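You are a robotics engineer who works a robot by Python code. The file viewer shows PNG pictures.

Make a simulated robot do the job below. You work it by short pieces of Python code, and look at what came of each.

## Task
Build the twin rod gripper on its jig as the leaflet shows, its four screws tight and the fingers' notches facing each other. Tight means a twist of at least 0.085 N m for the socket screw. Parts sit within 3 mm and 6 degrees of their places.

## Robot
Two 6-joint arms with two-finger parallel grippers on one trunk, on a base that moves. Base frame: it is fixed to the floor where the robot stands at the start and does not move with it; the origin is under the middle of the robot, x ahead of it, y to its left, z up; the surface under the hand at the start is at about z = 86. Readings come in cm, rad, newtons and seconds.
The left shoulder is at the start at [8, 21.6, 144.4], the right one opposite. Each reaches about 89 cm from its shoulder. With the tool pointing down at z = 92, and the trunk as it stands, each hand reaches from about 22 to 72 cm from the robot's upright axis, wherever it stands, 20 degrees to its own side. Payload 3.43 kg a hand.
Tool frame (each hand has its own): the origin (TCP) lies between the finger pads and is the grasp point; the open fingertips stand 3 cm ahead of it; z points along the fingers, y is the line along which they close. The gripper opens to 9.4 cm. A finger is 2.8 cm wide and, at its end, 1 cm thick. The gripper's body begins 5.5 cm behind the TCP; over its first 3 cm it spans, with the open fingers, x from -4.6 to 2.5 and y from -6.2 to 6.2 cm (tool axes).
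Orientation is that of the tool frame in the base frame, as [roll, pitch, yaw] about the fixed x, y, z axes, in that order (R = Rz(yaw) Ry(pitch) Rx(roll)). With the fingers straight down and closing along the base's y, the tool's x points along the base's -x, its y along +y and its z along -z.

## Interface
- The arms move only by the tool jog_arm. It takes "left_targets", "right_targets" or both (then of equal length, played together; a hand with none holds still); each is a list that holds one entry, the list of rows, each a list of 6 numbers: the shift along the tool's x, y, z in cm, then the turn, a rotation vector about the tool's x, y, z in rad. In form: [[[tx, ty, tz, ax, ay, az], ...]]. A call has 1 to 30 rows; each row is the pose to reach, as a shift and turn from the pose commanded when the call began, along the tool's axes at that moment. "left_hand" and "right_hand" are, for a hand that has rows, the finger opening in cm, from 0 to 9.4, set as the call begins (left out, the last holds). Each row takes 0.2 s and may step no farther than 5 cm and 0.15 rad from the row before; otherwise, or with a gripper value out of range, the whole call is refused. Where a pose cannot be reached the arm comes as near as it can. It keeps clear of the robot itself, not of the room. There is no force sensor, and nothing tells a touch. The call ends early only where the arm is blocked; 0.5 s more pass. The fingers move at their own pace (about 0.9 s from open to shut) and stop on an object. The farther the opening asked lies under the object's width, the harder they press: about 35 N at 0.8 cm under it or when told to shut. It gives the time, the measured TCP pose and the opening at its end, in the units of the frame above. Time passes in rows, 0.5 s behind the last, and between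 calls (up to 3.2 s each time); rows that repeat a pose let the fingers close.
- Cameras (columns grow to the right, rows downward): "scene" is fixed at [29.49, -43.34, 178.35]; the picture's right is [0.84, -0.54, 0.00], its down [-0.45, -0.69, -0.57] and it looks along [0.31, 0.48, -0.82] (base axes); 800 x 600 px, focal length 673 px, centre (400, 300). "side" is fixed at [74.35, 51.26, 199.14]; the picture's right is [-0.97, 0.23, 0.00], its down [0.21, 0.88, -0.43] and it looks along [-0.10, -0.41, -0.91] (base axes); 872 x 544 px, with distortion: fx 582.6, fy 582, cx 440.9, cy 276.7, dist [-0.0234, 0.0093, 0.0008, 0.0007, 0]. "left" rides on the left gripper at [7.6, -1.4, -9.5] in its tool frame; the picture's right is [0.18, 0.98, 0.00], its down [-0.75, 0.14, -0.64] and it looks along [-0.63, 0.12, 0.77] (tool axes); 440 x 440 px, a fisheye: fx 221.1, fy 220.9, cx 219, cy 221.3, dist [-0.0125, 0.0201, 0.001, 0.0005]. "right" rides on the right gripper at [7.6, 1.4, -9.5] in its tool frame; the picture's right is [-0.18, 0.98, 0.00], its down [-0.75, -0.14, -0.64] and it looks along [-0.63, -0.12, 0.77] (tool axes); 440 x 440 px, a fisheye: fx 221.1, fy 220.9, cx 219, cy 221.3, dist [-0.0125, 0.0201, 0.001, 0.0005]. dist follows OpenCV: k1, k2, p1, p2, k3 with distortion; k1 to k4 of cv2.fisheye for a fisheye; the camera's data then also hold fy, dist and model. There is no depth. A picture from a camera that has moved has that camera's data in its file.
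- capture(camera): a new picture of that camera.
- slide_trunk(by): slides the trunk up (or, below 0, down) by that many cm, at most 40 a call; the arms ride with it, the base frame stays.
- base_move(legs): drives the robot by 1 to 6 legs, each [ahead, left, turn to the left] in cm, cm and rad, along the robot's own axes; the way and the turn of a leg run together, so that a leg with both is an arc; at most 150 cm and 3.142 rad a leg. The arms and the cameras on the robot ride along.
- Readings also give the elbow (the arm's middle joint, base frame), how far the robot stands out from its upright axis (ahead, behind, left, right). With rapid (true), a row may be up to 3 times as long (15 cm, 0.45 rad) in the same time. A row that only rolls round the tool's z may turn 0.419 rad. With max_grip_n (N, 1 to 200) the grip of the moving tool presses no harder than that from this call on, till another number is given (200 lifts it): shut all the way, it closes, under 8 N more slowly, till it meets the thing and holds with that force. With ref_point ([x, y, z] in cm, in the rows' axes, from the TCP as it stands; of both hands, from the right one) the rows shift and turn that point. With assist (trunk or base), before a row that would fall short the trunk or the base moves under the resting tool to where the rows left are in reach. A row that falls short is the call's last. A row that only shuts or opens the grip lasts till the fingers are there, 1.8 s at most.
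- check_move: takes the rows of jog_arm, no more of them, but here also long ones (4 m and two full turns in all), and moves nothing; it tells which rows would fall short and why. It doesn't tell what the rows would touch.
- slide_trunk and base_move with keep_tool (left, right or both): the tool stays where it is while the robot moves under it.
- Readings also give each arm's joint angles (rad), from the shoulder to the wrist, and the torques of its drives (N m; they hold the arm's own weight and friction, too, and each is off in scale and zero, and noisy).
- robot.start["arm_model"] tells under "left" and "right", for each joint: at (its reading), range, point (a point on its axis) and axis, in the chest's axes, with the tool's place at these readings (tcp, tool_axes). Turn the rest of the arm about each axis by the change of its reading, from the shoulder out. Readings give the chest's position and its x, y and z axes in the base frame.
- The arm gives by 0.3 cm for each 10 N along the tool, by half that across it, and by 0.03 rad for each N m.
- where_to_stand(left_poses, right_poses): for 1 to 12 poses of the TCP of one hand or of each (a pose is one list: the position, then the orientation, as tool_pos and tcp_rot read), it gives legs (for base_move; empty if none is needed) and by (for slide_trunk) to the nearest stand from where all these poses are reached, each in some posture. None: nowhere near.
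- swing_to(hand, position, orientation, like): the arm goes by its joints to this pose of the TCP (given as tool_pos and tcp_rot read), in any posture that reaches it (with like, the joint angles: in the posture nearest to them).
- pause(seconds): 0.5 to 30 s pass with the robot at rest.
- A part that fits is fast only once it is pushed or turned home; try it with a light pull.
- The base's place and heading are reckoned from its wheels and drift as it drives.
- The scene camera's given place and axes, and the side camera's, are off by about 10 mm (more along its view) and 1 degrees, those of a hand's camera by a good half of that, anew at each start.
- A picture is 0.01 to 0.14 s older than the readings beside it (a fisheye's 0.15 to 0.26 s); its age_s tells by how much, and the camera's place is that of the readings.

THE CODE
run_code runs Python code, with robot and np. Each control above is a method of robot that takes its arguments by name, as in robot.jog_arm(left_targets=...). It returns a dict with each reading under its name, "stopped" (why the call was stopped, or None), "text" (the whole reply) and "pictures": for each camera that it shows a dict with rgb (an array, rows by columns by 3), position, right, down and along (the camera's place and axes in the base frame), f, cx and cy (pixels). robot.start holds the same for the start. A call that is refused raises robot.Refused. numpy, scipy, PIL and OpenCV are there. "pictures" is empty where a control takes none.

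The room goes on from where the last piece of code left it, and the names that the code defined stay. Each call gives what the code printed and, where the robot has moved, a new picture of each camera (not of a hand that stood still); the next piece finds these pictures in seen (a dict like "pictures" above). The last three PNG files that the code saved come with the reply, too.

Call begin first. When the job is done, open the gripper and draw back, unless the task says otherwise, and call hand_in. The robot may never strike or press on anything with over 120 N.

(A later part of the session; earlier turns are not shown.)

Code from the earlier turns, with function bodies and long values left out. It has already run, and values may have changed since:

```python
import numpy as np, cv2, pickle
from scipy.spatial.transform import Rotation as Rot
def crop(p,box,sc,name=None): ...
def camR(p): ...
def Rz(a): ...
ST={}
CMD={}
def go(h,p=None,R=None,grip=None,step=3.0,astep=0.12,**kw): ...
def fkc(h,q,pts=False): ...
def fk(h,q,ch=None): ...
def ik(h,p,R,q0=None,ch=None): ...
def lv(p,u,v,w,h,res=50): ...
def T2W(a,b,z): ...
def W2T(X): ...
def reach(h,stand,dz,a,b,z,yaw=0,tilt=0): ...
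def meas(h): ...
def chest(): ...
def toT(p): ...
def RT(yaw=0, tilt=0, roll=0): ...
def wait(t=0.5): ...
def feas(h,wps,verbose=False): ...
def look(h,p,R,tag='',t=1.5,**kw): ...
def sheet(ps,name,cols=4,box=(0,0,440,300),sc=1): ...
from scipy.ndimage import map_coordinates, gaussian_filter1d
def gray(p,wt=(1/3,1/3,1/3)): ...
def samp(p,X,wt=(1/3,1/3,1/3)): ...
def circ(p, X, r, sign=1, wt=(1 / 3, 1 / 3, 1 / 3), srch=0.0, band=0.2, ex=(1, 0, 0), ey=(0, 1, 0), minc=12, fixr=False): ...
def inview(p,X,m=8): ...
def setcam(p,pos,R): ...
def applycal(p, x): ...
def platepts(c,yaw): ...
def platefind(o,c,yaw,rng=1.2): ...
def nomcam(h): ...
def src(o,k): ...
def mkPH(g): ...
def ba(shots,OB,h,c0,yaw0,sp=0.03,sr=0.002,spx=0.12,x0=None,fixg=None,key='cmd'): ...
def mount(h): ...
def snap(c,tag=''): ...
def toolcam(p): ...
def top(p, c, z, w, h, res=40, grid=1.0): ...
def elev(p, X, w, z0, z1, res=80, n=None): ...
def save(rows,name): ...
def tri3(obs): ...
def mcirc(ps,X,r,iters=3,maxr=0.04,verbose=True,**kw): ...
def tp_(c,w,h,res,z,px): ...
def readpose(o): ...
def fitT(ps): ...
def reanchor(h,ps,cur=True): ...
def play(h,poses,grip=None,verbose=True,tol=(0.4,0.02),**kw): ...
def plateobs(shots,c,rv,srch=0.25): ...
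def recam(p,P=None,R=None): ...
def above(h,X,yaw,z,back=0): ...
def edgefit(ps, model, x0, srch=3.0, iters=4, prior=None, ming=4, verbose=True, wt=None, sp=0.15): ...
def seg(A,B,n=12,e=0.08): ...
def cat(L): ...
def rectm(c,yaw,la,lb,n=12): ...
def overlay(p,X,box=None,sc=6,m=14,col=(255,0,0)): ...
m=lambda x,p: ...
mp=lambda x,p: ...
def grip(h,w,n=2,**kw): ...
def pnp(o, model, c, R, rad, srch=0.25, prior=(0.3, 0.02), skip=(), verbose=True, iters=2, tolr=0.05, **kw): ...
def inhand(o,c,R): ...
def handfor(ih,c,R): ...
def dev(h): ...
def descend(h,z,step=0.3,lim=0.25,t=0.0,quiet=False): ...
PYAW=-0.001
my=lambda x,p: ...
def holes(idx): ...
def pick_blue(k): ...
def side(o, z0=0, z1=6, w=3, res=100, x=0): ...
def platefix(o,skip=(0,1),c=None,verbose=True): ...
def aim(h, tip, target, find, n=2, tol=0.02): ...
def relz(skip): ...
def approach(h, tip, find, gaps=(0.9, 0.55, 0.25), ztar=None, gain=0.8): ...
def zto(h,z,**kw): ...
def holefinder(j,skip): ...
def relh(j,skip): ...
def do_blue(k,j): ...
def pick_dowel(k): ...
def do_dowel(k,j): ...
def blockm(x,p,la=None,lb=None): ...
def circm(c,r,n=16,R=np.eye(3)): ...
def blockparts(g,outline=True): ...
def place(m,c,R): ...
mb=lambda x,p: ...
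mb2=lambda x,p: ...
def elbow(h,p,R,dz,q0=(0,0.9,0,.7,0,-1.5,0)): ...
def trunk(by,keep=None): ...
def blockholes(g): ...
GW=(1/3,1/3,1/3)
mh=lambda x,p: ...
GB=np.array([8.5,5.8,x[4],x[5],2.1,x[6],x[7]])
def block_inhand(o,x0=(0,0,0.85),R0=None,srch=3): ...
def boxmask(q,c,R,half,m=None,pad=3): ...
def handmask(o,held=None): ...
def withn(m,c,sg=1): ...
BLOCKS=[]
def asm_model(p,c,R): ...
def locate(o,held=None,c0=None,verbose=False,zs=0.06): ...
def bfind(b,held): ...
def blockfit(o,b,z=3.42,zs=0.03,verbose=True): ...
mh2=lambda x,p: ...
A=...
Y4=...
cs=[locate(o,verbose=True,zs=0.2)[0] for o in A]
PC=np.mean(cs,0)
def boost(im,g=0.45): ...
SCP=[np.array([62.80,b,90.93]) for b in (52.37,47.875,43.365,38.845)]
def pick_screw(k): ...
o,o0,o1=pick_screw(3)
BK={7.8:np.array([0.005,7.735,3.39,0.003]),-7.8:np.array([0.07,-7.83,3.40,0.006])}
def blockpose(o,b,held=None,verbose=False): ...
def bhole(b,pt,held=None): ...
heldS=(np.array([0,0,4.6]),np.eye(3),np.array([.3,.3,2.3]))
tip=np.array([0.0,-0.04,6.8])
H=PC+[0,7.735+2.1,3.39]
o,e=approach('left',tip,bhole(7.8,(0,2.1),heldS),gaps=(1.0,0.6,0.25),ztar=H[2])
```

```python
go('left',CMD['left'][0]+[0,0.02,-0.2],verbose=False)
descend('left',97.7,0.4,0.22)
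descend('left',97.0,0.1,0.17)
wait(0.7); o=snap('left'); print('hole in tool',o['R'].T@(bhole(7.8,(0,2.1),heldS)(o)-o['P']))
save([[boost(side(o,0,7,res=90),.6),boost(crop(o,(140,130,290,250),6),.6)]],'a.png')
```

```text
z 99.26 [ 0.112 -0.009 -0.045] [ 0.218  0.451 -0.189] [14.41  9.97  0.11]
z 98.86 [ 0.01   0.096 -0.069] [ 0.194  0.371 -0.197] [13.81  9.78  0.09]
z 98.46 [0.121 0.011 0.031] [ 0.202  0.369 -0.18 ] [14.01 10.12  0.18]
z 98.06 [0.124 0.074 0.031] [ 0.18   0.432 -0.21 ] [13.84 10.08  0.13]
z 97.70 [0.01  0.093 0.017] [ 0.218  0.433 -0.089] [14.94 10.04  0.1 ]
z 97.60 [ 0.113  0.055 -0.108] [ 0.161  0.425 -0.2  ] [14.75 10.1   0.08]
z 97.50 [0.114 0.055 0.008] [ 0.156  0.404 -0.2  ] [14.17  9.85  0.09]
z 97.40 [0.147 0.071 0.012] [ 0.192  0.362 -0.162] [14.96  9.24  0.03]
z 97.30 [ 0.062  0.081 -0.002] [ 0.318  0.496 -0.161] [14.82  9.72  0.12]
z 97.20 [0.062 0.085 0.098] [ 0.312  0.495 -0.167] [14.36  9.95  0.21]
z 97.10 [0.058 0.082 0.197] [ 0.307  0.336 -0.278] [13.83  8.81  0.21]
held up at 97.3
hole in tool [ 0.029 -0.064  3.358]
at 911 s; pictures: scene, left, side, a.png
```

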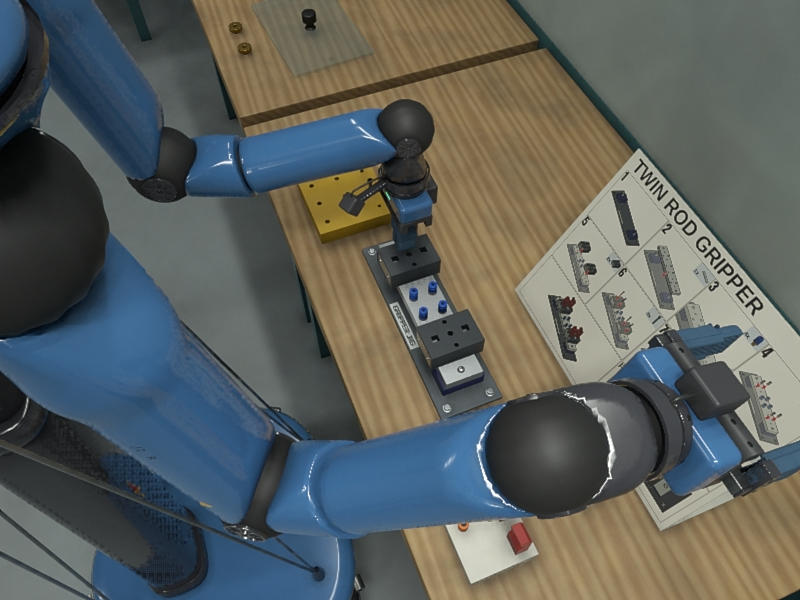

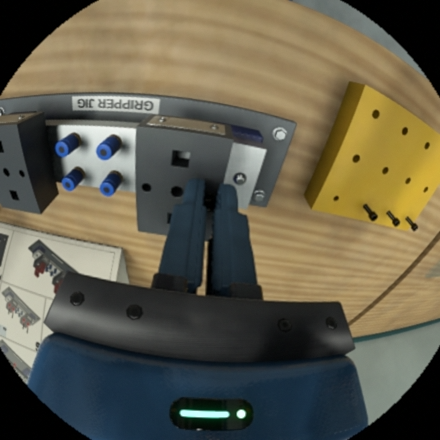

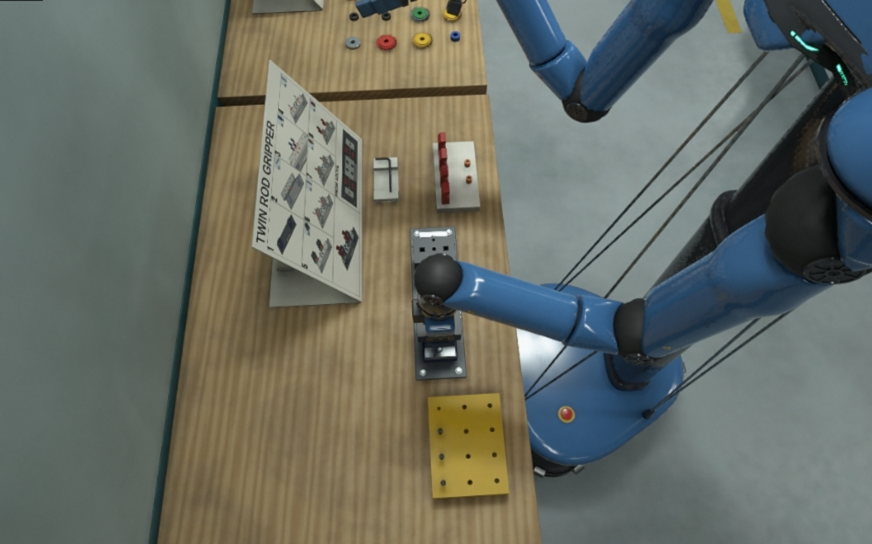

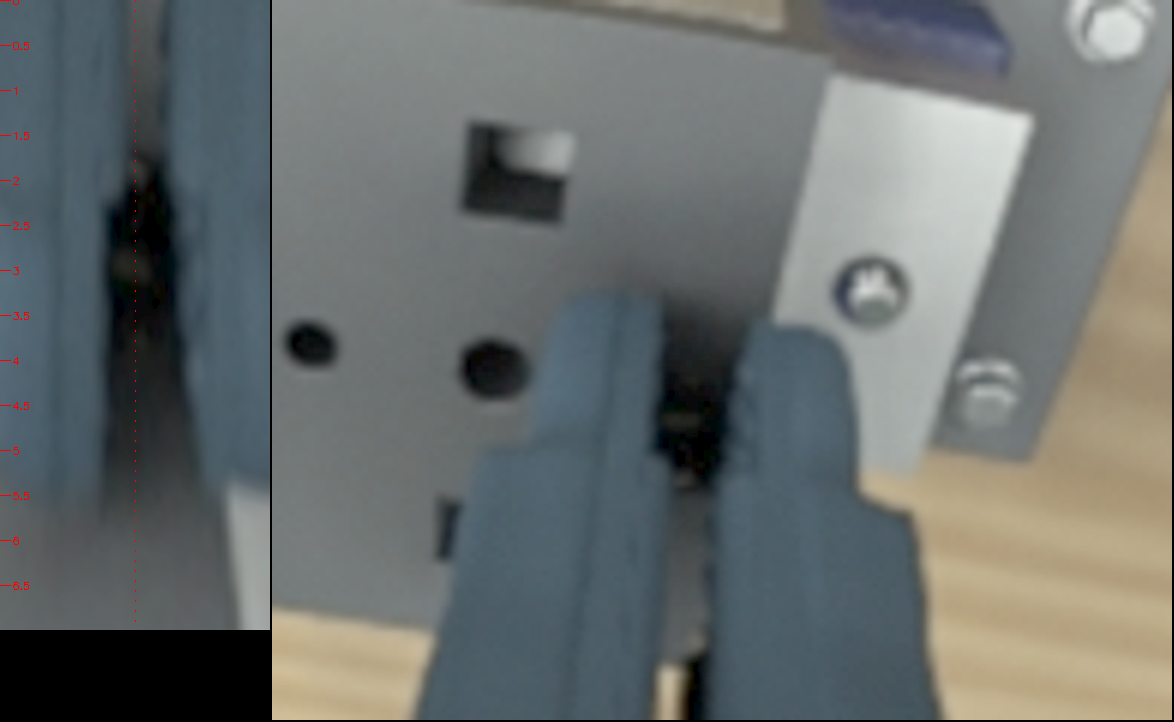

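```python
lib17=r'''
YAW={'left':0.0,'right':0.0}
def roll(h,yaw,astep=0.3,tol=(0.8,0.06),grip=None):
    # turn the upright tool to this yaw (degrees, not wrapped)
    y0=YAW[h]; n=max(1,int(np.ceil(abs(np.radians(yaw-y0))/astep))); p,R0=CMD[h]
    play(h,[(p,Rz(np.radians((yaw-y0)*i/n))@R0) for i in range(1,n+1)],verbose=False,tol=tol,grip=grip); YAW[h]=yaw
    if ST['stop']: raise RuntimeError('stopped')
def tq(h,n=10):
    return np.mean([wait(0.5)[h+'_joint torques'] for i in range(n)],0)
'''
open('lib17.py','w').write(lib17); exec(lib17)
def state(b,pt,n=4):
    T=tq('left',n); o=snap('left'); c,R=locate(o,heldS); H=c+R@(BK[b][:3]+[pt[0],pt[1],0]); t=o['R'].T@(H-o['P'])
    ye=Rot.from_matrix(R.T@o['R']@(Rz(-PYAW)@o['cR']).T).as_rotvec()[2]
    print('yaw %.0f'%YAW['left'],'cmd z %.2f'%o['cp'][2],'hole in tool',t,'yaw lag %.4f'%ye,'tq',T[[1,3,6]],'w',o['w'],'n',ST['eres'].size); return o,t
YAW['left']=0
go('left',CMD['left'][0]+[-0.03,-0.02,0],verbose=False)
state(7.8,(0,2.1))
for y in (-45,-90,-135,-180): roll('left',y); o,t=state(7.8,(0,2.1))
```

```text
yaw 0 cmd z 97.10 hole in tool [ 0.002 -0.077  3.35 ] yaw lag 0.0002 tq [12.295  8.24   0.205] w 0.82 n 134
yaw -45 cmd z 97.10 hole in tool [-0.004 -0.052  3.306] yaw lag 0.0039 tq [12.583  8.162  0.24 ] w 0.82 n 117
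yaw -90 cmd z 97.10 hole in tool [-0.011 -0.06   3.174] yaw lag 0.0022 tq [11.903  8.058  0.232] w 0.82 n 31
yaw -135 cmd z 97.10 hole in tool [-0.018  0.068  3.3  ] yaw lag 0.0032 tq [13.008  8.7    0.24 ] w 0.82 n 53
yaw -180 cmd z 97.10 hole in tool [0.031 0.087 3.27 ] yaw lag 0.0045 tq [13.355  8.707  0.177] w 0.82 n 84
at 925 s; pictures: scene, left, side
```

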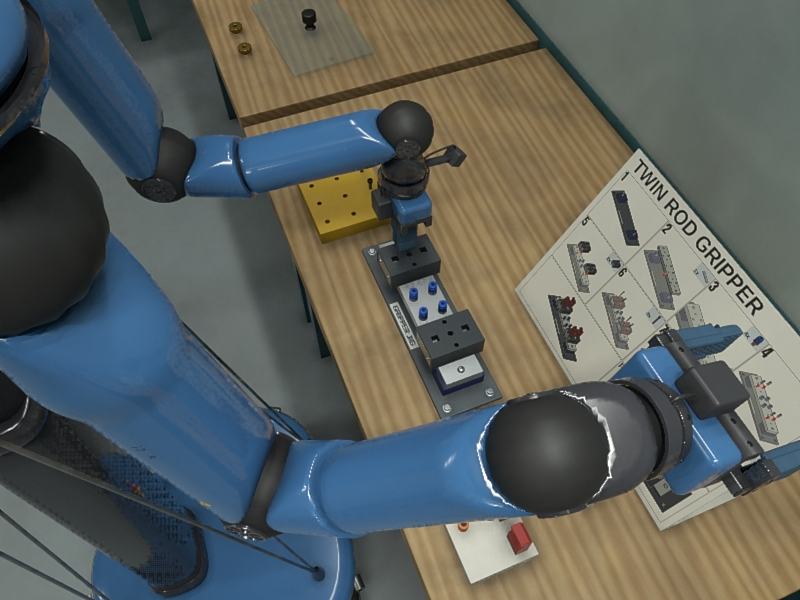

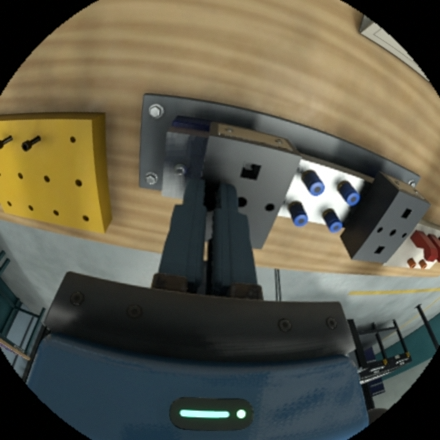

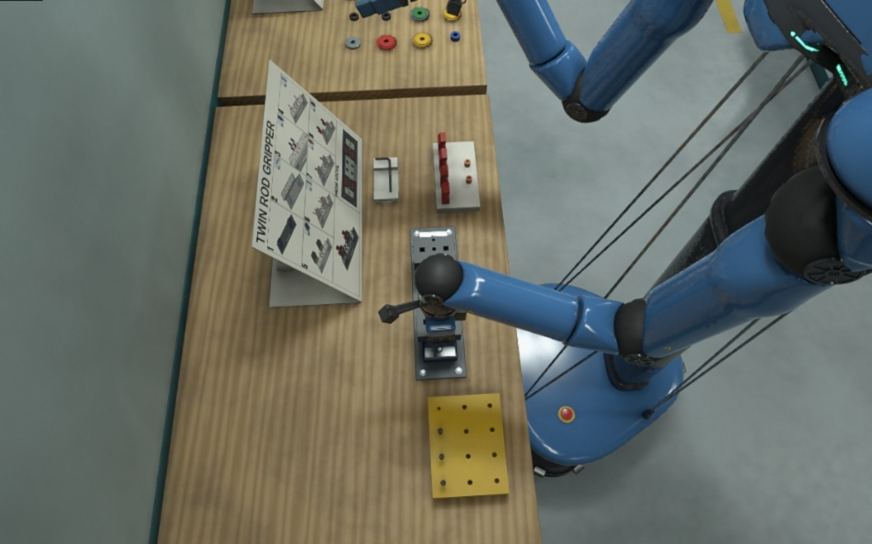

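```python
zto('left',97.42); state(7.8,(0,2.1))
zto('left',97.25); grip('left',1.7); roll('left',0); o,t=state(7.8,(0,2.1),2); ims=[boost(side(o,0,6,res=100),.6)]
roll('left',150); grip('left',0); state(7.8,(0,2.1)); zto('left',97.1)
for y in (0,-180): roll('left',y); o,t=state(7.8,(0,2.1))
zto('left',97.2); grip('left',1.7); roll('left',0); o,t=state(7.8,(0,2.1),2); ims+=[boost(side(o,0,6,res=100),.6)]
save([ims],'a.png')
```

```text
yaw -180 cmd z 97.42 hole in tool [0.033 0.09  3.275] yaw lag 0.0048 tq [16.695 11.418  0.21 ] w 0.82 n 87
left grip 1.7 -> 1.73
yaw 0 cmd z 97.25 hole in tool [-0.003  0.002  3.288] yaw lag 0.0006 tq [13.86   9.54   0.235] w 1.73 n 134
left grip 0 -> 0.86
yaw 150 cmd z 97.25 hole in tool [0.019 0.052 3.305] yaw lag 0.0038 tq [14.533  9.81   0.245] w 0.86 n 81
yaw 0 cmd z 97.10 hole in tool [-0.059 -0.078  3.273] yaw lag 0.0040 tq [13.005  8.59   0.215] w 0.86 n 134
yaw -180 cmd z 97.10 hole in tool [-0.004  0.078  3.222] yaw lag 0.0034 tq [12.957  8.463  0.223] w 0.86 n 85
left grip 1.7 -> 1.69
yaw 0 cmd z 97.20 hole in tool [-0.125 -0.079  3.186] yaw lag -0.0024 tq [13.87   9.78   0.255] w 1.69 n 133
at 955 s; pictures: scene, left, side, a.png
```

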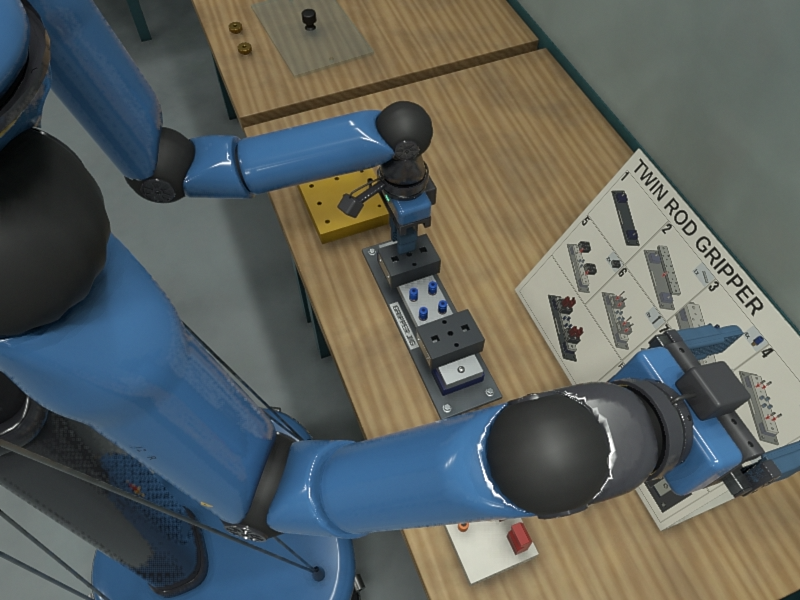

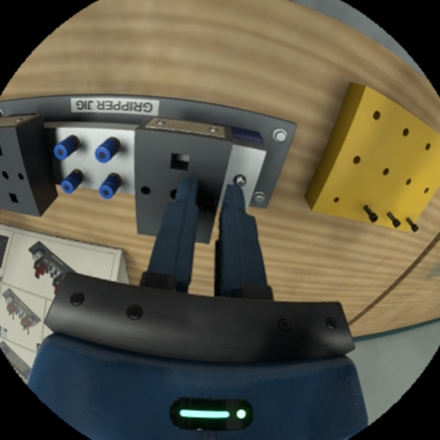

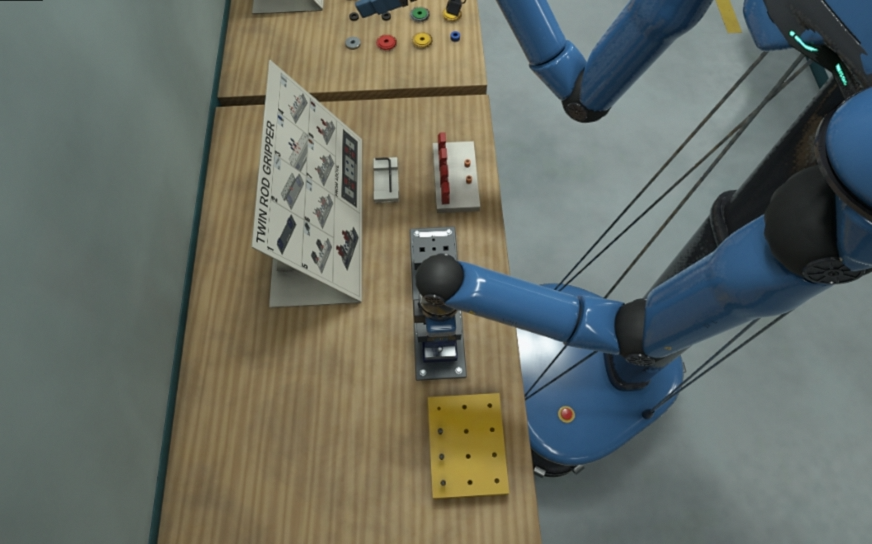

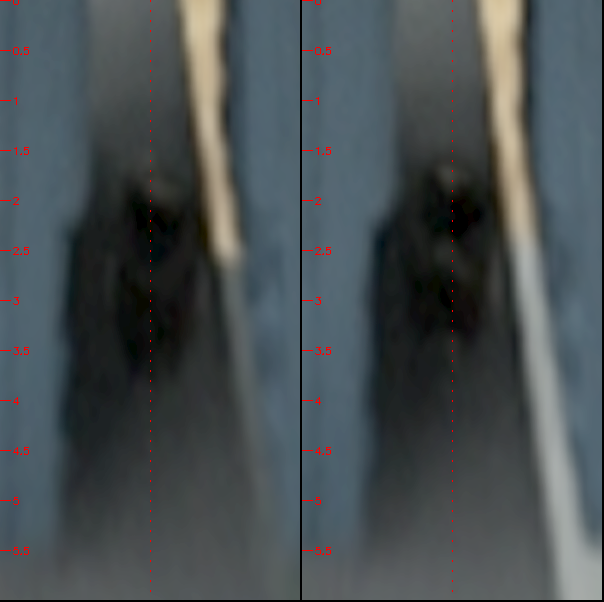

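```python
go('left',CMD['left'][0]+[0.05,0,0],verbose=False)
def stroke(b,pt,zg,F=15,y0=150,y1=-180,n=8,feed=0.06):
    zto('left',zg); roll('left',y0); grip('left',0,max_grip_n=F); wait(0.8)
    T0=tq('left',n)[6]; zto('left',zg-feed)
    roll('left',0); o,ta=state(b,pt,2)
    roll('left',y1); o,tb=state(b,pt,n); T1=tq('left',n)[6]
    print('   j7 before %.3f after %.3f'%(T0,T1))
    zto('left',zg-0.02); grip('left',1.7); return T1-T0
for i in range(4): stroke(7.8,(0,2.1),97.2)
```

```text
left grip 0 -> 0.86
yaw 0 cmd z 97.14 hole in tool [ 0.019 -0.067  3.186] yaw lag 0.0016 tq [11.88  8.6   0.22] w 0.86 n 135
yaw -180 cmd z 97.14 hole in tool [0.063 0.078 3.132] yaw lag 0.0059 tq [16.189 10.824  0.225] w 0.86 n 83
   j7 before 0.195 after 0.237
left grip 1.7 -> 1.68
left grip 0 -> 0.9
yaw 0 cmd z 97.14 hole in tool [ 0.059 -0.075  3.14 ] yaw lag 0.0001 tq [13.93   9.855  0.285] w 0.89 n 135
yaw -180 cmd z 97.14 hole in tool [0.092 0.072 3.107] yaw lag 0.0023 tq [18.14  12.21   0.226] w 0.88 n 80
   j7 before 0.224 after 0.230
left grip 1.7 -> 1.69
left grip 0 -> 0.87
yaw 0 cmd z 97.14 hole in tool [ 0.109 -0.082  3.2  ] yaw lag 0.0022 tq [11.9   8.81  0.2 ] w 0.86 n 136
yaw -180 cmd z 97.14 hole in tool [0.151 0.074 3.142] yaw lag 0.0010 tq [17.223 11.2    0.2  ] w 0.86 n 83
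   j7 before 0.239 after 0.239
left grip 1.7 -> 1.67
left grip 0 -> 0.9
yaw 0 cmd z 97.14 hole in tool [-0.03  -0.079  3.206] yaw lag 0.0050 tq [14.175  9.76   0.28 ] w 0.89 n 134
yaw -180 cmd z 97.14 hole in tool [0.025 0.086 3.164] yaw lag 0.0000 tq [14.201  9.624  0.221] w 0.88 n 84
   j7 before 0.206 after 0.194
left grip 1.7 -> 1.65
at 1070 s; pictures: scene, left, side
```

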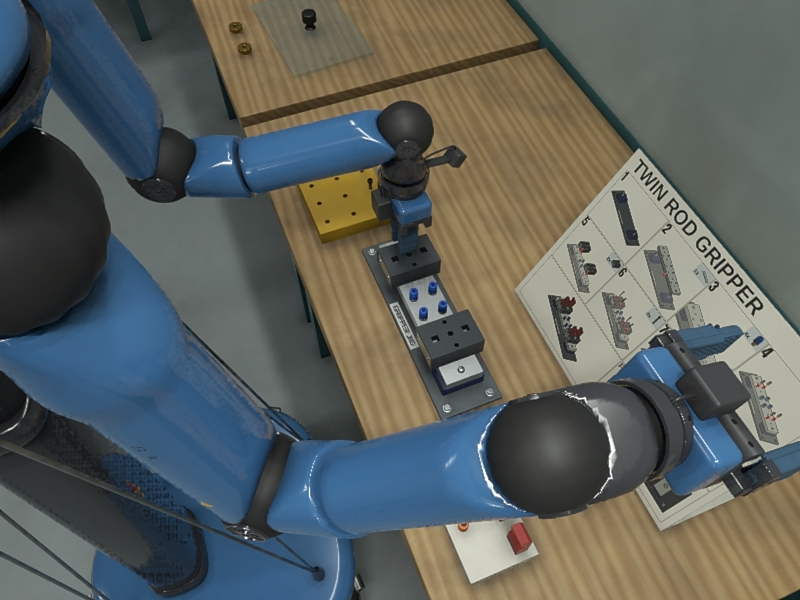

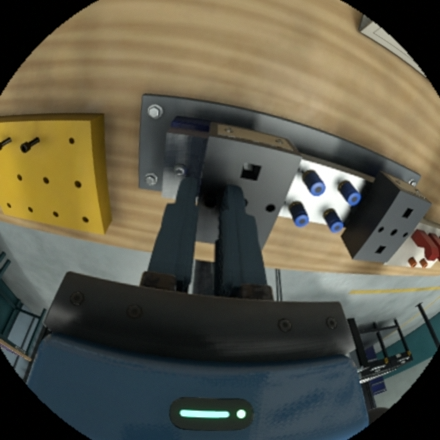

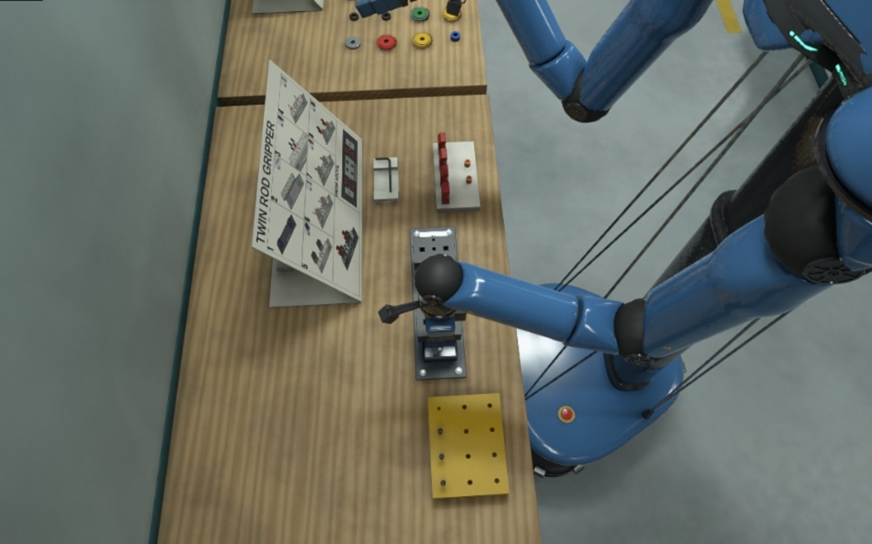

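```python
for i in range(3):
    d=stroke(7.8,(0,2.1),97.2,n=12)
    if abs(d)>0.06: break
roll('left',0); go('left',CMD['left'][0]+[0,0,3],verbose=False,grip=6)
o=look('left',np.array([61,25.5,99.5]),RT(0,30)); c,R=locate(o)
save([[boost(elev(o,c+R@[0,9.9,0],4,93,96,200),.6)]],'a.png'); print(c)
```

```text
left grip 0 -> 0.92
yaw 0 cmd z 97.14 hole in tool [-0.087 -0.087  3.277] yaw lag 0.0013 tq [12.885  8.395  0.115] w 0.92 n 134
yaw -180 cmd z 97.14 hole in tool [0.118 0.085 3.3  ] yaw lag -0.0040 tq [12.722  8.487  0.2  ] w 0.9 n 87
   j7 before 0.207 after 0.231
left grip 1.7 -> 1.69
left grip 0 -> 0.79
yaw 0 cmd z 97.14 hole in tool [-0.134 -0.074  3.289] yaw lag 0.0013 tq [13.16   8.43   0.215] w 0.89 n 134
yaw -180 cmd z 97.14 hole in tool [0.153 0.075 3.297] yaw lag -0.0025 tq [12.408  8.429  0.203] w 0.91 n 85
   j7 before 0.214 after 0.208
left grip 1.7 -> 1.7
left grip 0 -> 0.87
yaw 0 cmd z 97.14 hole in tool [-0.071 -0.074  3.146] yaw lag 0.0041 tq [14.16   9.855  0.175] w 0.94 n 133
yaw -180 cmd z 97.14 hole in tool [0.087 0.063 3.135] yaw lag 0.0065 tq [16.174 10.992  0.22 ] w 0.9 n 82
   j7 before 0.212 after 0.237
left grip 1.7 -> 1.74
[62.004 15.505 90.543]
at 1182 s; pictures: scene, left, side, a.png
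```

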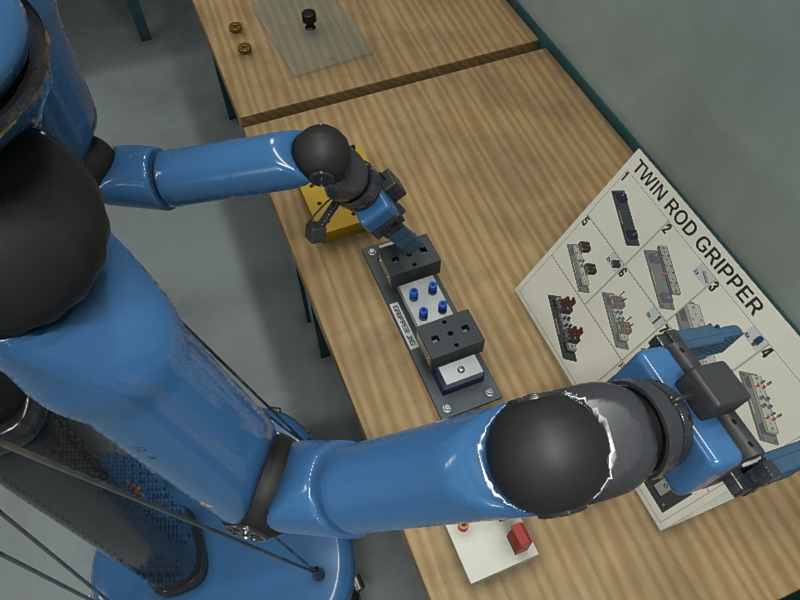

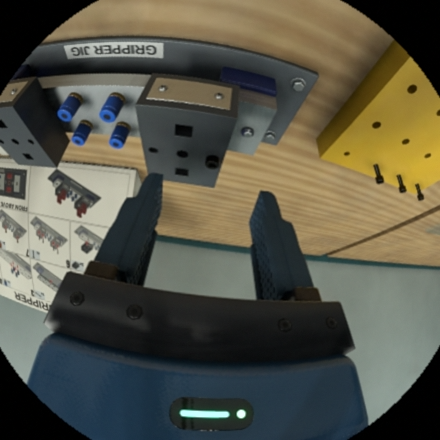

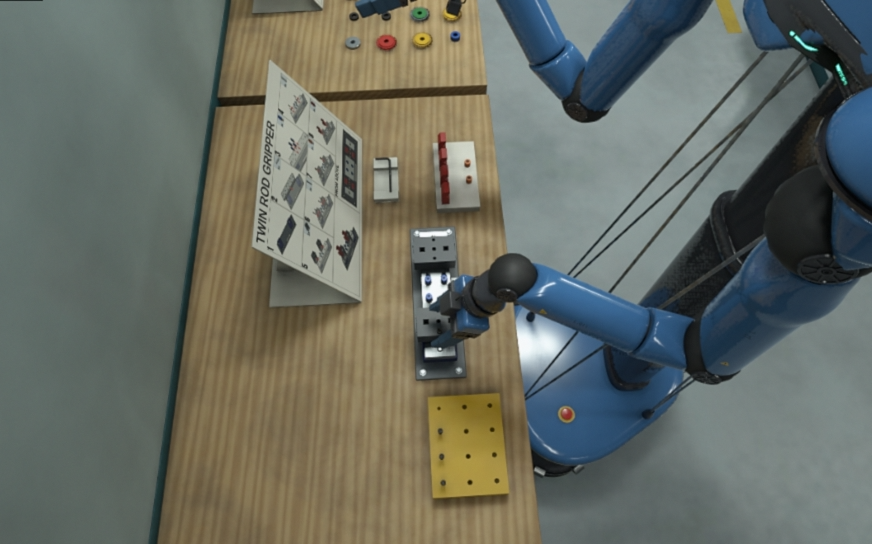

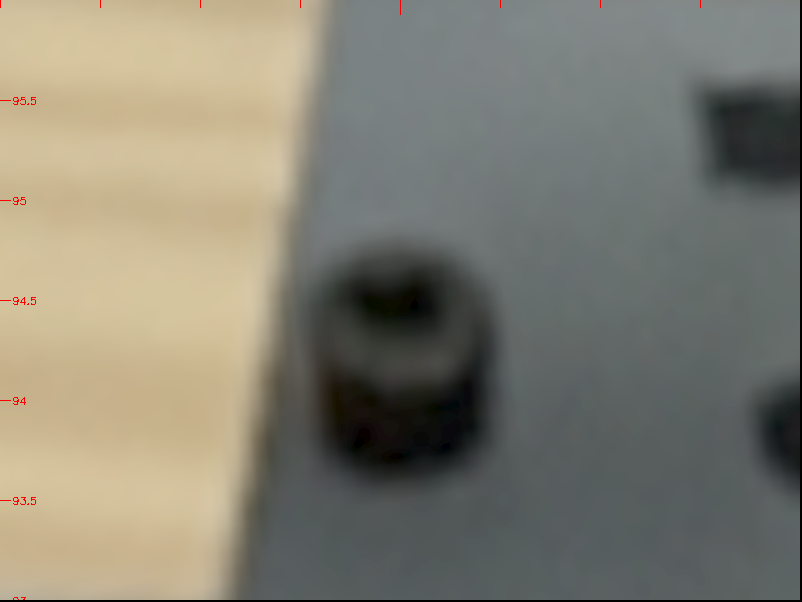

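```python
ST['filled']={7.8:[(np.array([0,2.1]),0.6)],-7.8:[]}
def stroke2(b,pt,zg,y0,y1,F=15):
    zto('left',zg); roll('left',y0,0.4); play('left',[CMD['left']],grip=0,verbose=False,max_grip_n=F); wait(1.0)
    zto('left',zg-0.06); roll('left',y1,0.3); r=wait(0.5); w=r['left_grip_width']; T=np.array(r['left_joint torques'])[[1,3,6]]
    play('left',[CMD['left']],grip=1.7,verbose=False); print('  stroke w',w,T)
def headview(b,pt,name=None):
    H=PC+[0,b+pt[1],0]
    o=look('left',np.array([61,H[1],99.5]),RT(0 if H[1]>15 else -15,28),grip=6); c,R=locate(o)
    X=c+R@[0,b+pt[1],0]; o2=dict(o); setcam(o2,o['position']-[0,0,c[2]-90.5],camR(o))
    return boost(elev(o2,X,3,93,95.6,160),.6)
def set_screw(k,b,pt):
    play('left',[CMD['left']],verbose=False,max_grip_n=200)
    o,o0,o1=pick_screw(k); YAW['left']=0
    if not 0.7<o['w']<1.0: raise RuntimeError('grip')
    im=boost(side(o,0,9,res=60),.7); save([[im]],'b.png')
    q=toolcam(o); ys=np.linspace(-.6,.6,61); g=samp(q,np.array([[(0,y,z) for y in ys] for z in (6.0,6.3,6.6)])).mean(0); wgt=np.clip(np.median(g[[0,1,2,-1,-2,-3]])-g,0,None); wgt=np.clip(wgt-0.3*wgt.max(),0,None); ty=float((wgt*ys).sum()/wgt.sum())
    zs=np.linspace(6.3,8.3,101); g=samp(q,np.array([(0,ty,z) for z in zs])); ze=zs[np.argmax(gaussian_filter1d(g,4,order=1,mode='nearest'))]
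    tx=float(np.clip((ze-7.22)*0.47,-0.15,0.15)); print('tip y %.3f edge %.2f -> x %.3f'%(ty,ze,tx))
    if abs(ze-7.22)>0.4 or abs(ty)>0.2: raise RuntimeError('screw askew')
    tip=np.array([tx*0.7,ty,6.8]); H=PC+BK[b][:3]+[0,pt[1],0]
    go('left',(H[0]+tip[0],H[1]-ty,102.3),verbose=False)
    o,e=approach('left',tip,bhole(b,pt,heldS),gaps=(1.0,0.6,0.25),ztar=H[2])
    if not descend('left',H[2]+6.8-0.9,0.18,0.22,quiet=True): raise RuntimeError('mouth')
    d=np.array([0,b,0])-BK[b][:3]; go('left',CMD['left'][0]+[0.5*d[0]-0.5*tip[0],0.5*d[1]+0.5*ty,-0.2],verbose=False)
    if not descend('left',97.7,0.4,0.22,quiet=True): raise RuntimeError('bore')
    descend('left',97.1,0.15,0.25,quiet=True); o,t=state(b,pt,2)
    if not 3.2<t[2]<3.45: raise RuntimeError('depth')
    y0=172+np.degrees(ST['r']['left_joint angles'][0])-7; y1=y0-330
    roll('left',-180); state(b,pt,2); zto('left',97.42); o,t2=state(b,pt,2)
    if t2[2]>t[2]+0.03: raise RuntimeError('not caught')
    zto('left',97.22); grip('left',1.7)
    return y0,y1
def run_down(b,pt,y0,y1,n=7):
    for i in range(n):
        if i in (0,3):
            zto('left',97.2); roll('left',0,0.4); wait(1); o=snap('left'); c,R=locate(o,heldS); e=c+R@[0,b+pt[1],0]-(o['P']+o['R']@[0,0,3]); print('  centre',e[:2])
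            go('left',CMD['left'][0]+[0.6*e[0],0.6*e[1],0],verbose=False)
        stroke2(b,pt,97.2,y0,y1)
    roll('left',0,0.4); go('left',CMD['left'][0]+[0,0,2.5],verbose=False)
    ST['filled'][b].append((np.array(pt),0.6))
    return headview(b,pt)
go('left',(62,26,101),RT(0),verbose=False)
y0,y1=set_screw(2,7.8,(0,-2.1)); im=run_down(7.8,(0,-2.1),y0,y1); save([[im]],'a.png')
```

```text
left grip 0 -> 0.85
left t=1194 pos [62.758 43.487 96.27 ] err [-0.042  0.122  0.07 ] rerr [-0.001  0.003 -0.002] w 0.85
tip y -0.053 edge 7.20 -> x -0.009
 aim [ 0.059 -0.109 -1.02 ]
 aim [ 0.045 -0.013 -0.582]
 aim [ 0.02  -0.011 -0.242]
yaw 0 cmd z 97.10 hole in tool [ 0.    -0.069  3.337] yaw lag 0.0029 tq [13.52   8.355  0.195] w 0.85 n 139
yaw -180 cmd z 97.10 hole in tool [0.031 0.063 3.266] yaw lag -0.0001 tq [14.42   9.195  0.235] w 0.85 n 88
yaw -180 cmd z 97.42 hole in tool [0.025 0.069 3.271] yaw lag 0.0031 tq [18.97  12.205  0.215] w 0.85 n 88
left grip 1.7 -> 1.67
  centre [ 0.012 -0.048]
  stroke w 0.88 [15.22 10.04  0.29]
  stroke w 0.88 [16.71 10.65  0.23]
  stroke w 0.89 [16.41 10.96  0.19]
  centre [-0.09  0.06]
  stroke w 0.92 [17.26 11.24  0.26]
  stroke w 0.89 [14.93  9.19  0.25]
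  stroke w 0.84 [15.09 10.34  0.26]
  stroke w 0.87 [14.89  9.72  0.29]
at 1330 s; pictures: scene, left, side, b.png, a.png
```

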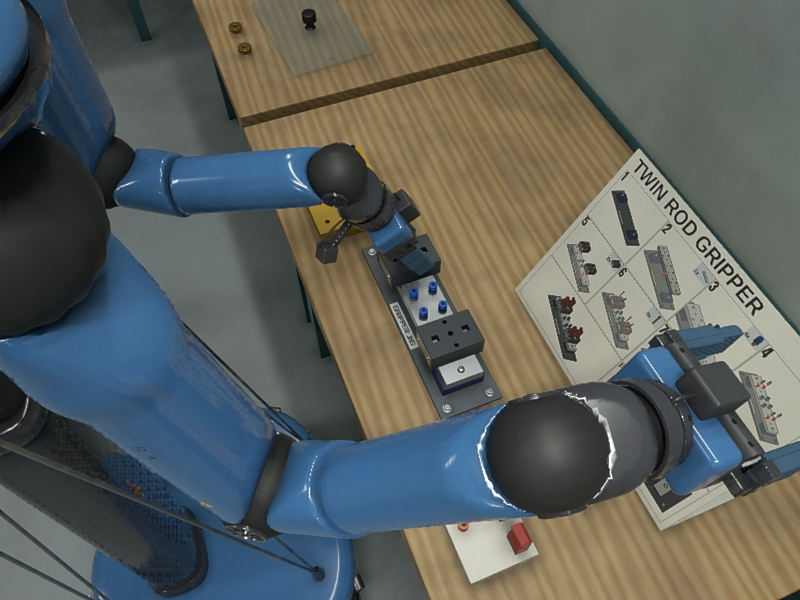

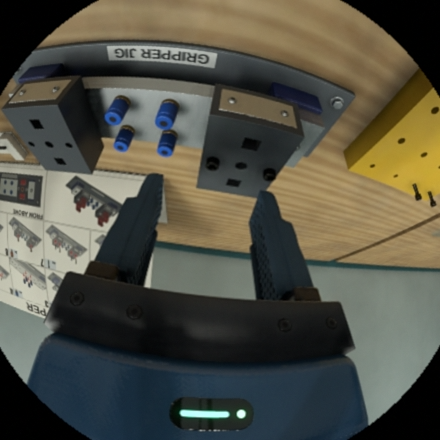

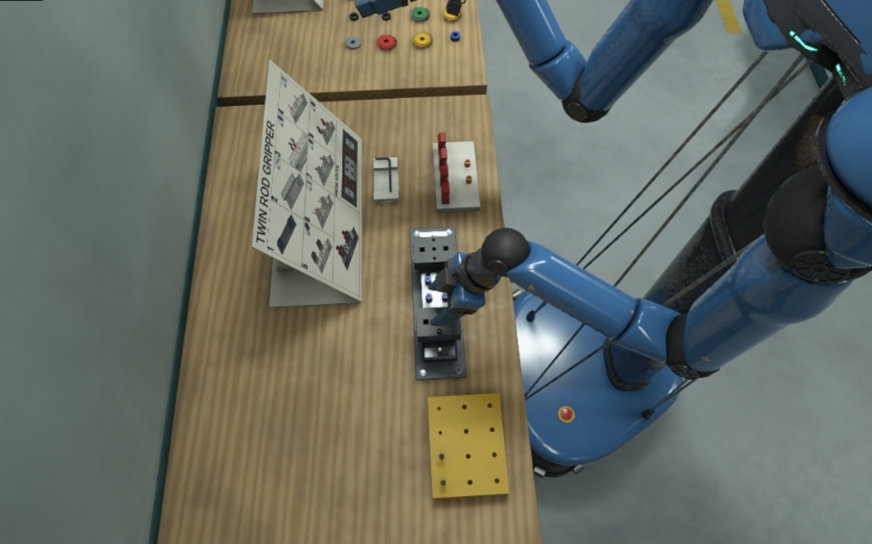

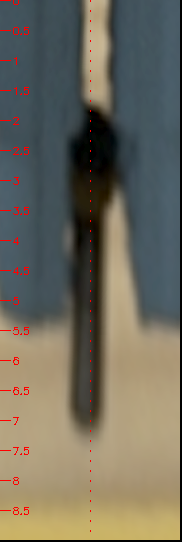

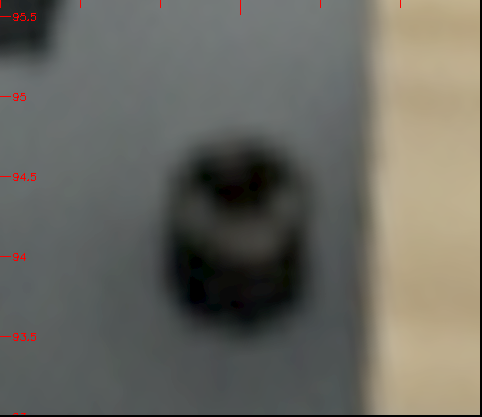

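```python
go('left',(62,24,101),RT(0),verbose=False)
y0,y1=set_screw(1,-7.8,(0,2.1)); im=run_down(-7.8,(0,2.1),y0,y1); save([[im]],'a.png')
```

```text
left grip 0 -> 0.83
left t=1342 pos [62.851 47.899 96.15 ] err [ 0.051  0.024 -0.05 ] rerr [ 0.003 -0.004 -0.003] w 0.83
tip y -0.030 edge 7.26 -> x 0.019
 aim [-0.101  0.017 -0.928]
 aim [-0.031 -0.026 -0.593]
 aim [ 0.005 -0.038 -0.258]
yaw 0 cmd z 97.10 hole in tool [-0.095 -0.029  3.344] yaw lag -0.0014 tq [16.72   8.47   0.195] w 0.83 n 133
yaw -180 cmd z 97.10 hole in tool [0.057 0.033 3.277] yaw lag 0.0013 tq [15.79   8.655  0.27 ] w 0.83 n 87
yaw -180 cmd z 97.42 hole in tool [0.055 0.027 3.284] yaw lag 0.0051 tq [19.85 10.9   0.25] w 0.83 n 87
left grip 1.7 -> 1.76
  centre [-0.004  0.031]
  stroke w 0.89 [20.74 10.83  0.23]
  stroke w 0.91 [20.96 10.98  0.23]
  stroke w 0.88 [17.45  9.76  0.25]
  centre [0.017 0.002]
  stroke w 0.89 [21.47 10.71  0.29]
  stroke w 0.88 [16.63  9.68  0.26]
  stroke w 0.89 [18.82 10.01  0.26]
  stroke w 0.8 [16.39  8.4   0.25]
at 1476 s; pictures: scene, left, side, b.png, a.png
```

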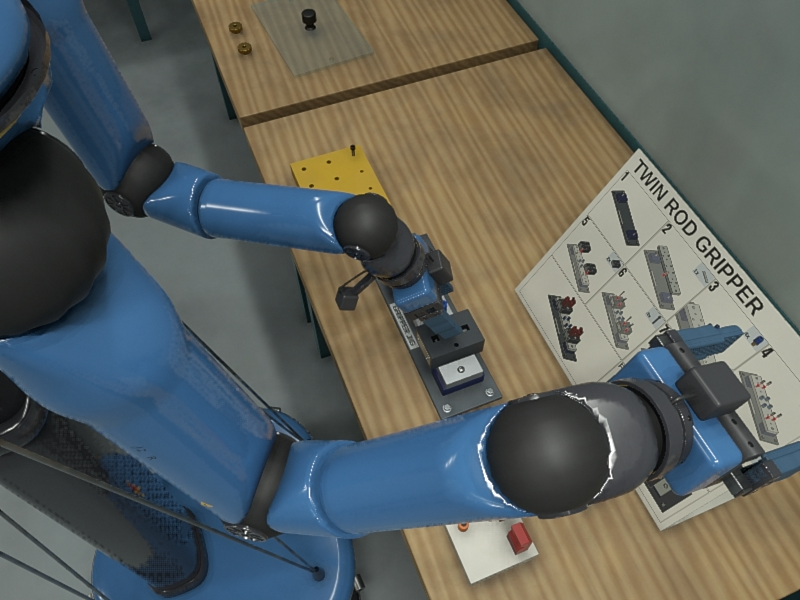

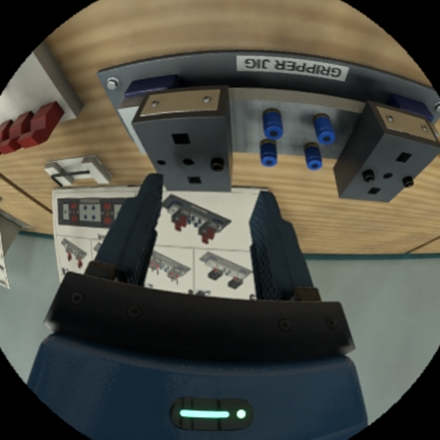

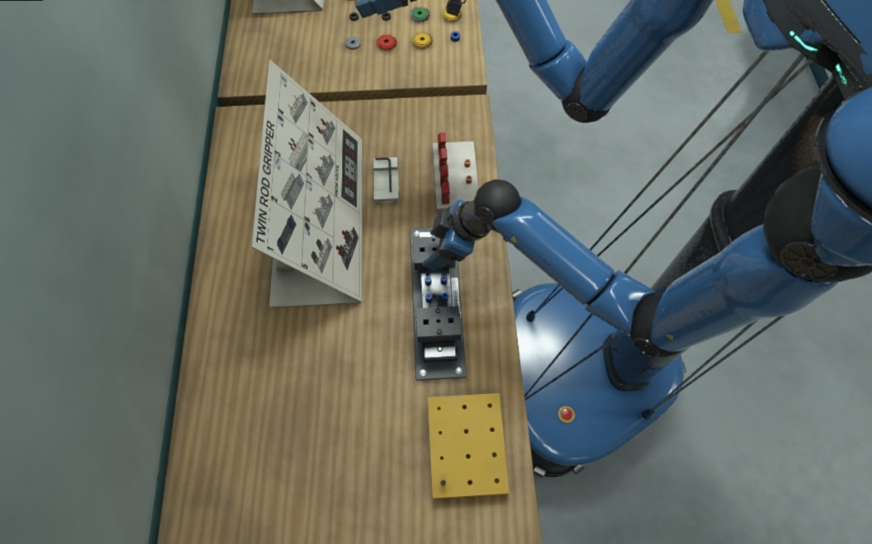

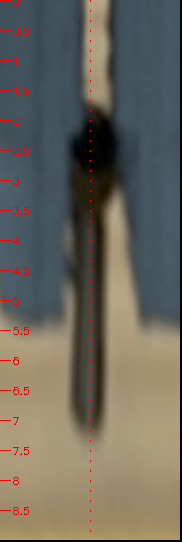

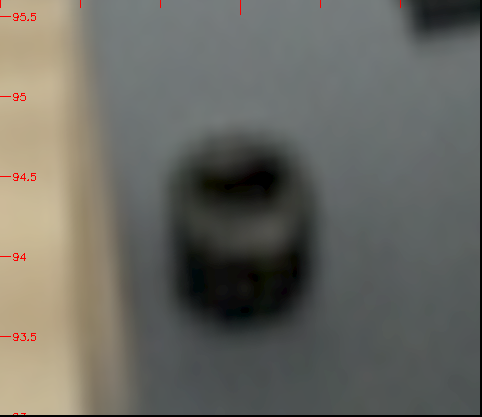

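```python
go('left',(62,14,101),RT(0),verbose=False)
y0,y1=set_screw(0,-7.8,(0,-2.1)); im=run_down(-7.8,(0,-2.1),y0,y1); save([[im]],'a.png')
```

```text
left grip 0 -> 0.84
left t=1488 pos [62.862 52.489 96.13 ] err [ 0.062  0.119 -0.07 ] rerr [ 0.003 -0.    -0.006] w 0.84
tip y -0.040 edge 7.34 -> x 0.056
 aim [-0.066 -0.003 -1.036]
 aim [-0.034 -0.012 -0.623]
 aim [ 0.029 -0.019 -0.237]
yaw 0 cmd z 97.10 hole in tool [-0.073 -0.028  3.39 ] yaw lag -0.0045 tq [18.665  8.475  0.24 ] w 0.84 n 131
yaw -180 cmd z 97.10 hole in tool [0.08  0.022 3.336] yaw lag 0.0027 tq [18.59   8.725  0.175] w 0.84 n 90
yaw -180 cmd z 97.42 hole in tool [0.077 0.022 3.34 ] yaw lag 0.0023 tq [24.77  11.89   0.155] w 0.84 n 90
left grip 1.7 -> 1.75
  centre [-0.039 -0.038]
  stroke w 0.88 [23.02 10.84  0.23]
  stroke w 0.89 [20.11 10.    0.22]
  stroke w 0.87 [23.24 10.83  0.3 ]
  centre [-0.085  0.   ]
  stroke w 0.88 [24.95 12.36  0.21]
  stroke w 0.9 [19.92  9.6   0.23]
  stroke w 0.78 [16.99  8.49  0.21]
  stroke w 0.87 [19.88  9.51  0.25]
at 1627 s; pictures: scene, left, side, b.png, a.png
```

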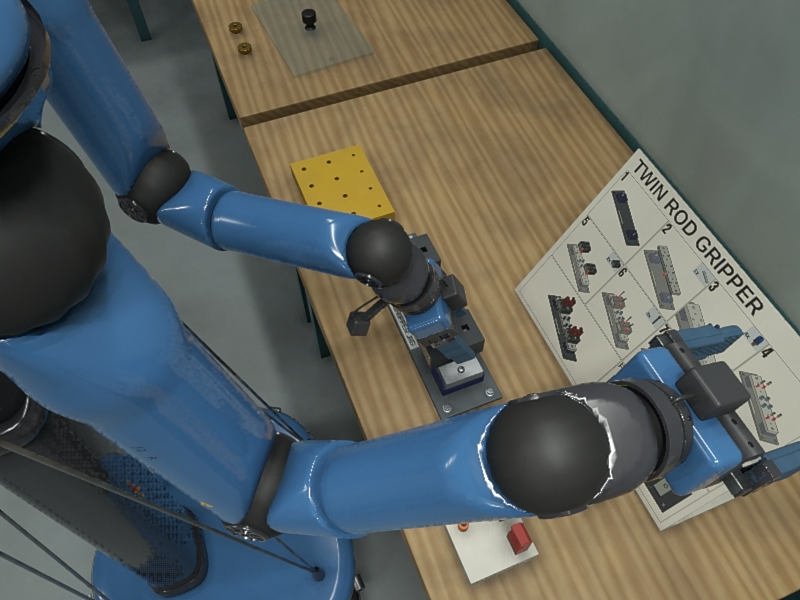

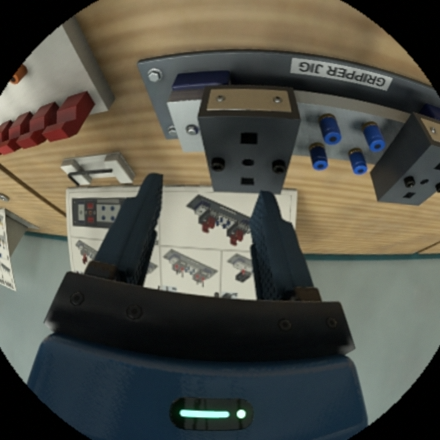

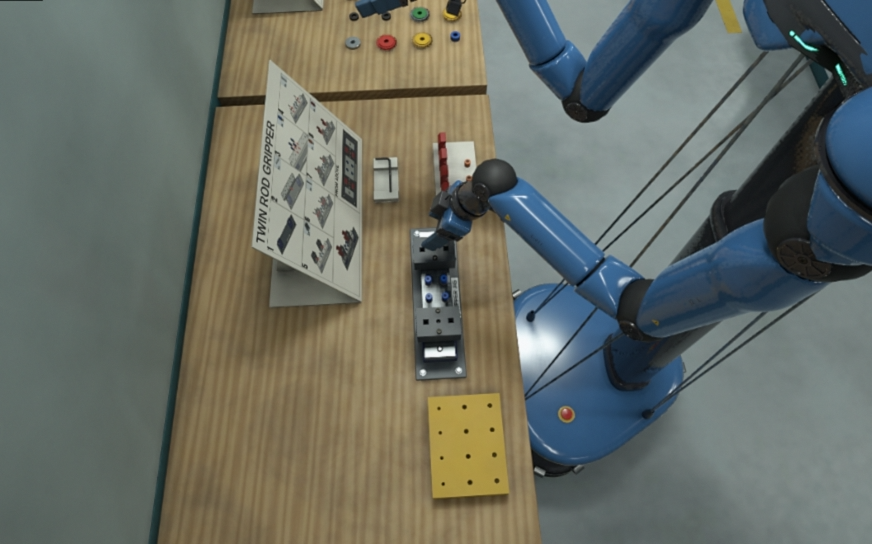

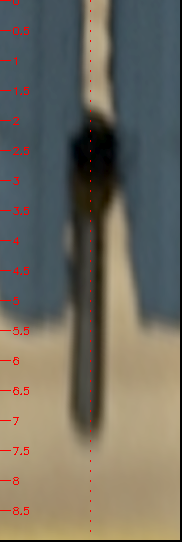

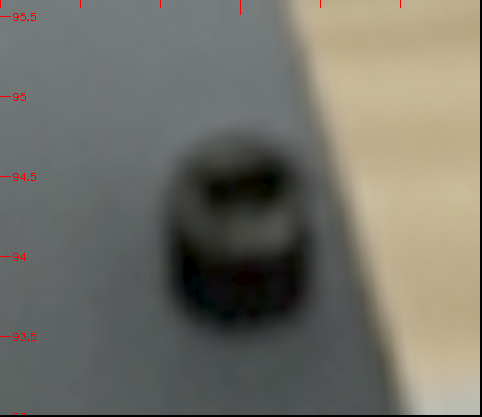

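```python
go('left',(64,6,99.5),RT(0),verbose=False,grip=9.4)
HX={}
for bb in (-9.9,-5.7,5.7,9.9):
    HX[bb]=[]
    for back,db in ((0,0),(0.8,0.5),(-0.6,-0.5)):
        p,R=above('left',PC+[0,bb+db,0],0,97.8 if False else 98.2,back)
        HX[bb].append(look('left',p,R,'hex',t=1.0))
def hexview(o,bb):
    c,R=locate(o); X=c+R@[0,bb,3.92]; return X,top(o,X,X[2],1.4,1.4,200,0)
rows=[]
for k in range(3):
    r_=[]
    for bb in HX:
        X,v=hexview(HX[bb][k],bb); v=v.astype(float); lo,hi=np.percentile(v,1),np.percentile(v,99); r_.append((np.clip((v-lo)/(hi-lo),0,1)*255).astype(np.uint8))
    rows.append(r_)
save(rows,'a.png')
go('left',(64,24,101),RT(0),verbose=False); go('left',(62,42,102),RT(0),verbose=False)
```

```text
at 1654 s; pictures: scene, left, side, a.png
```

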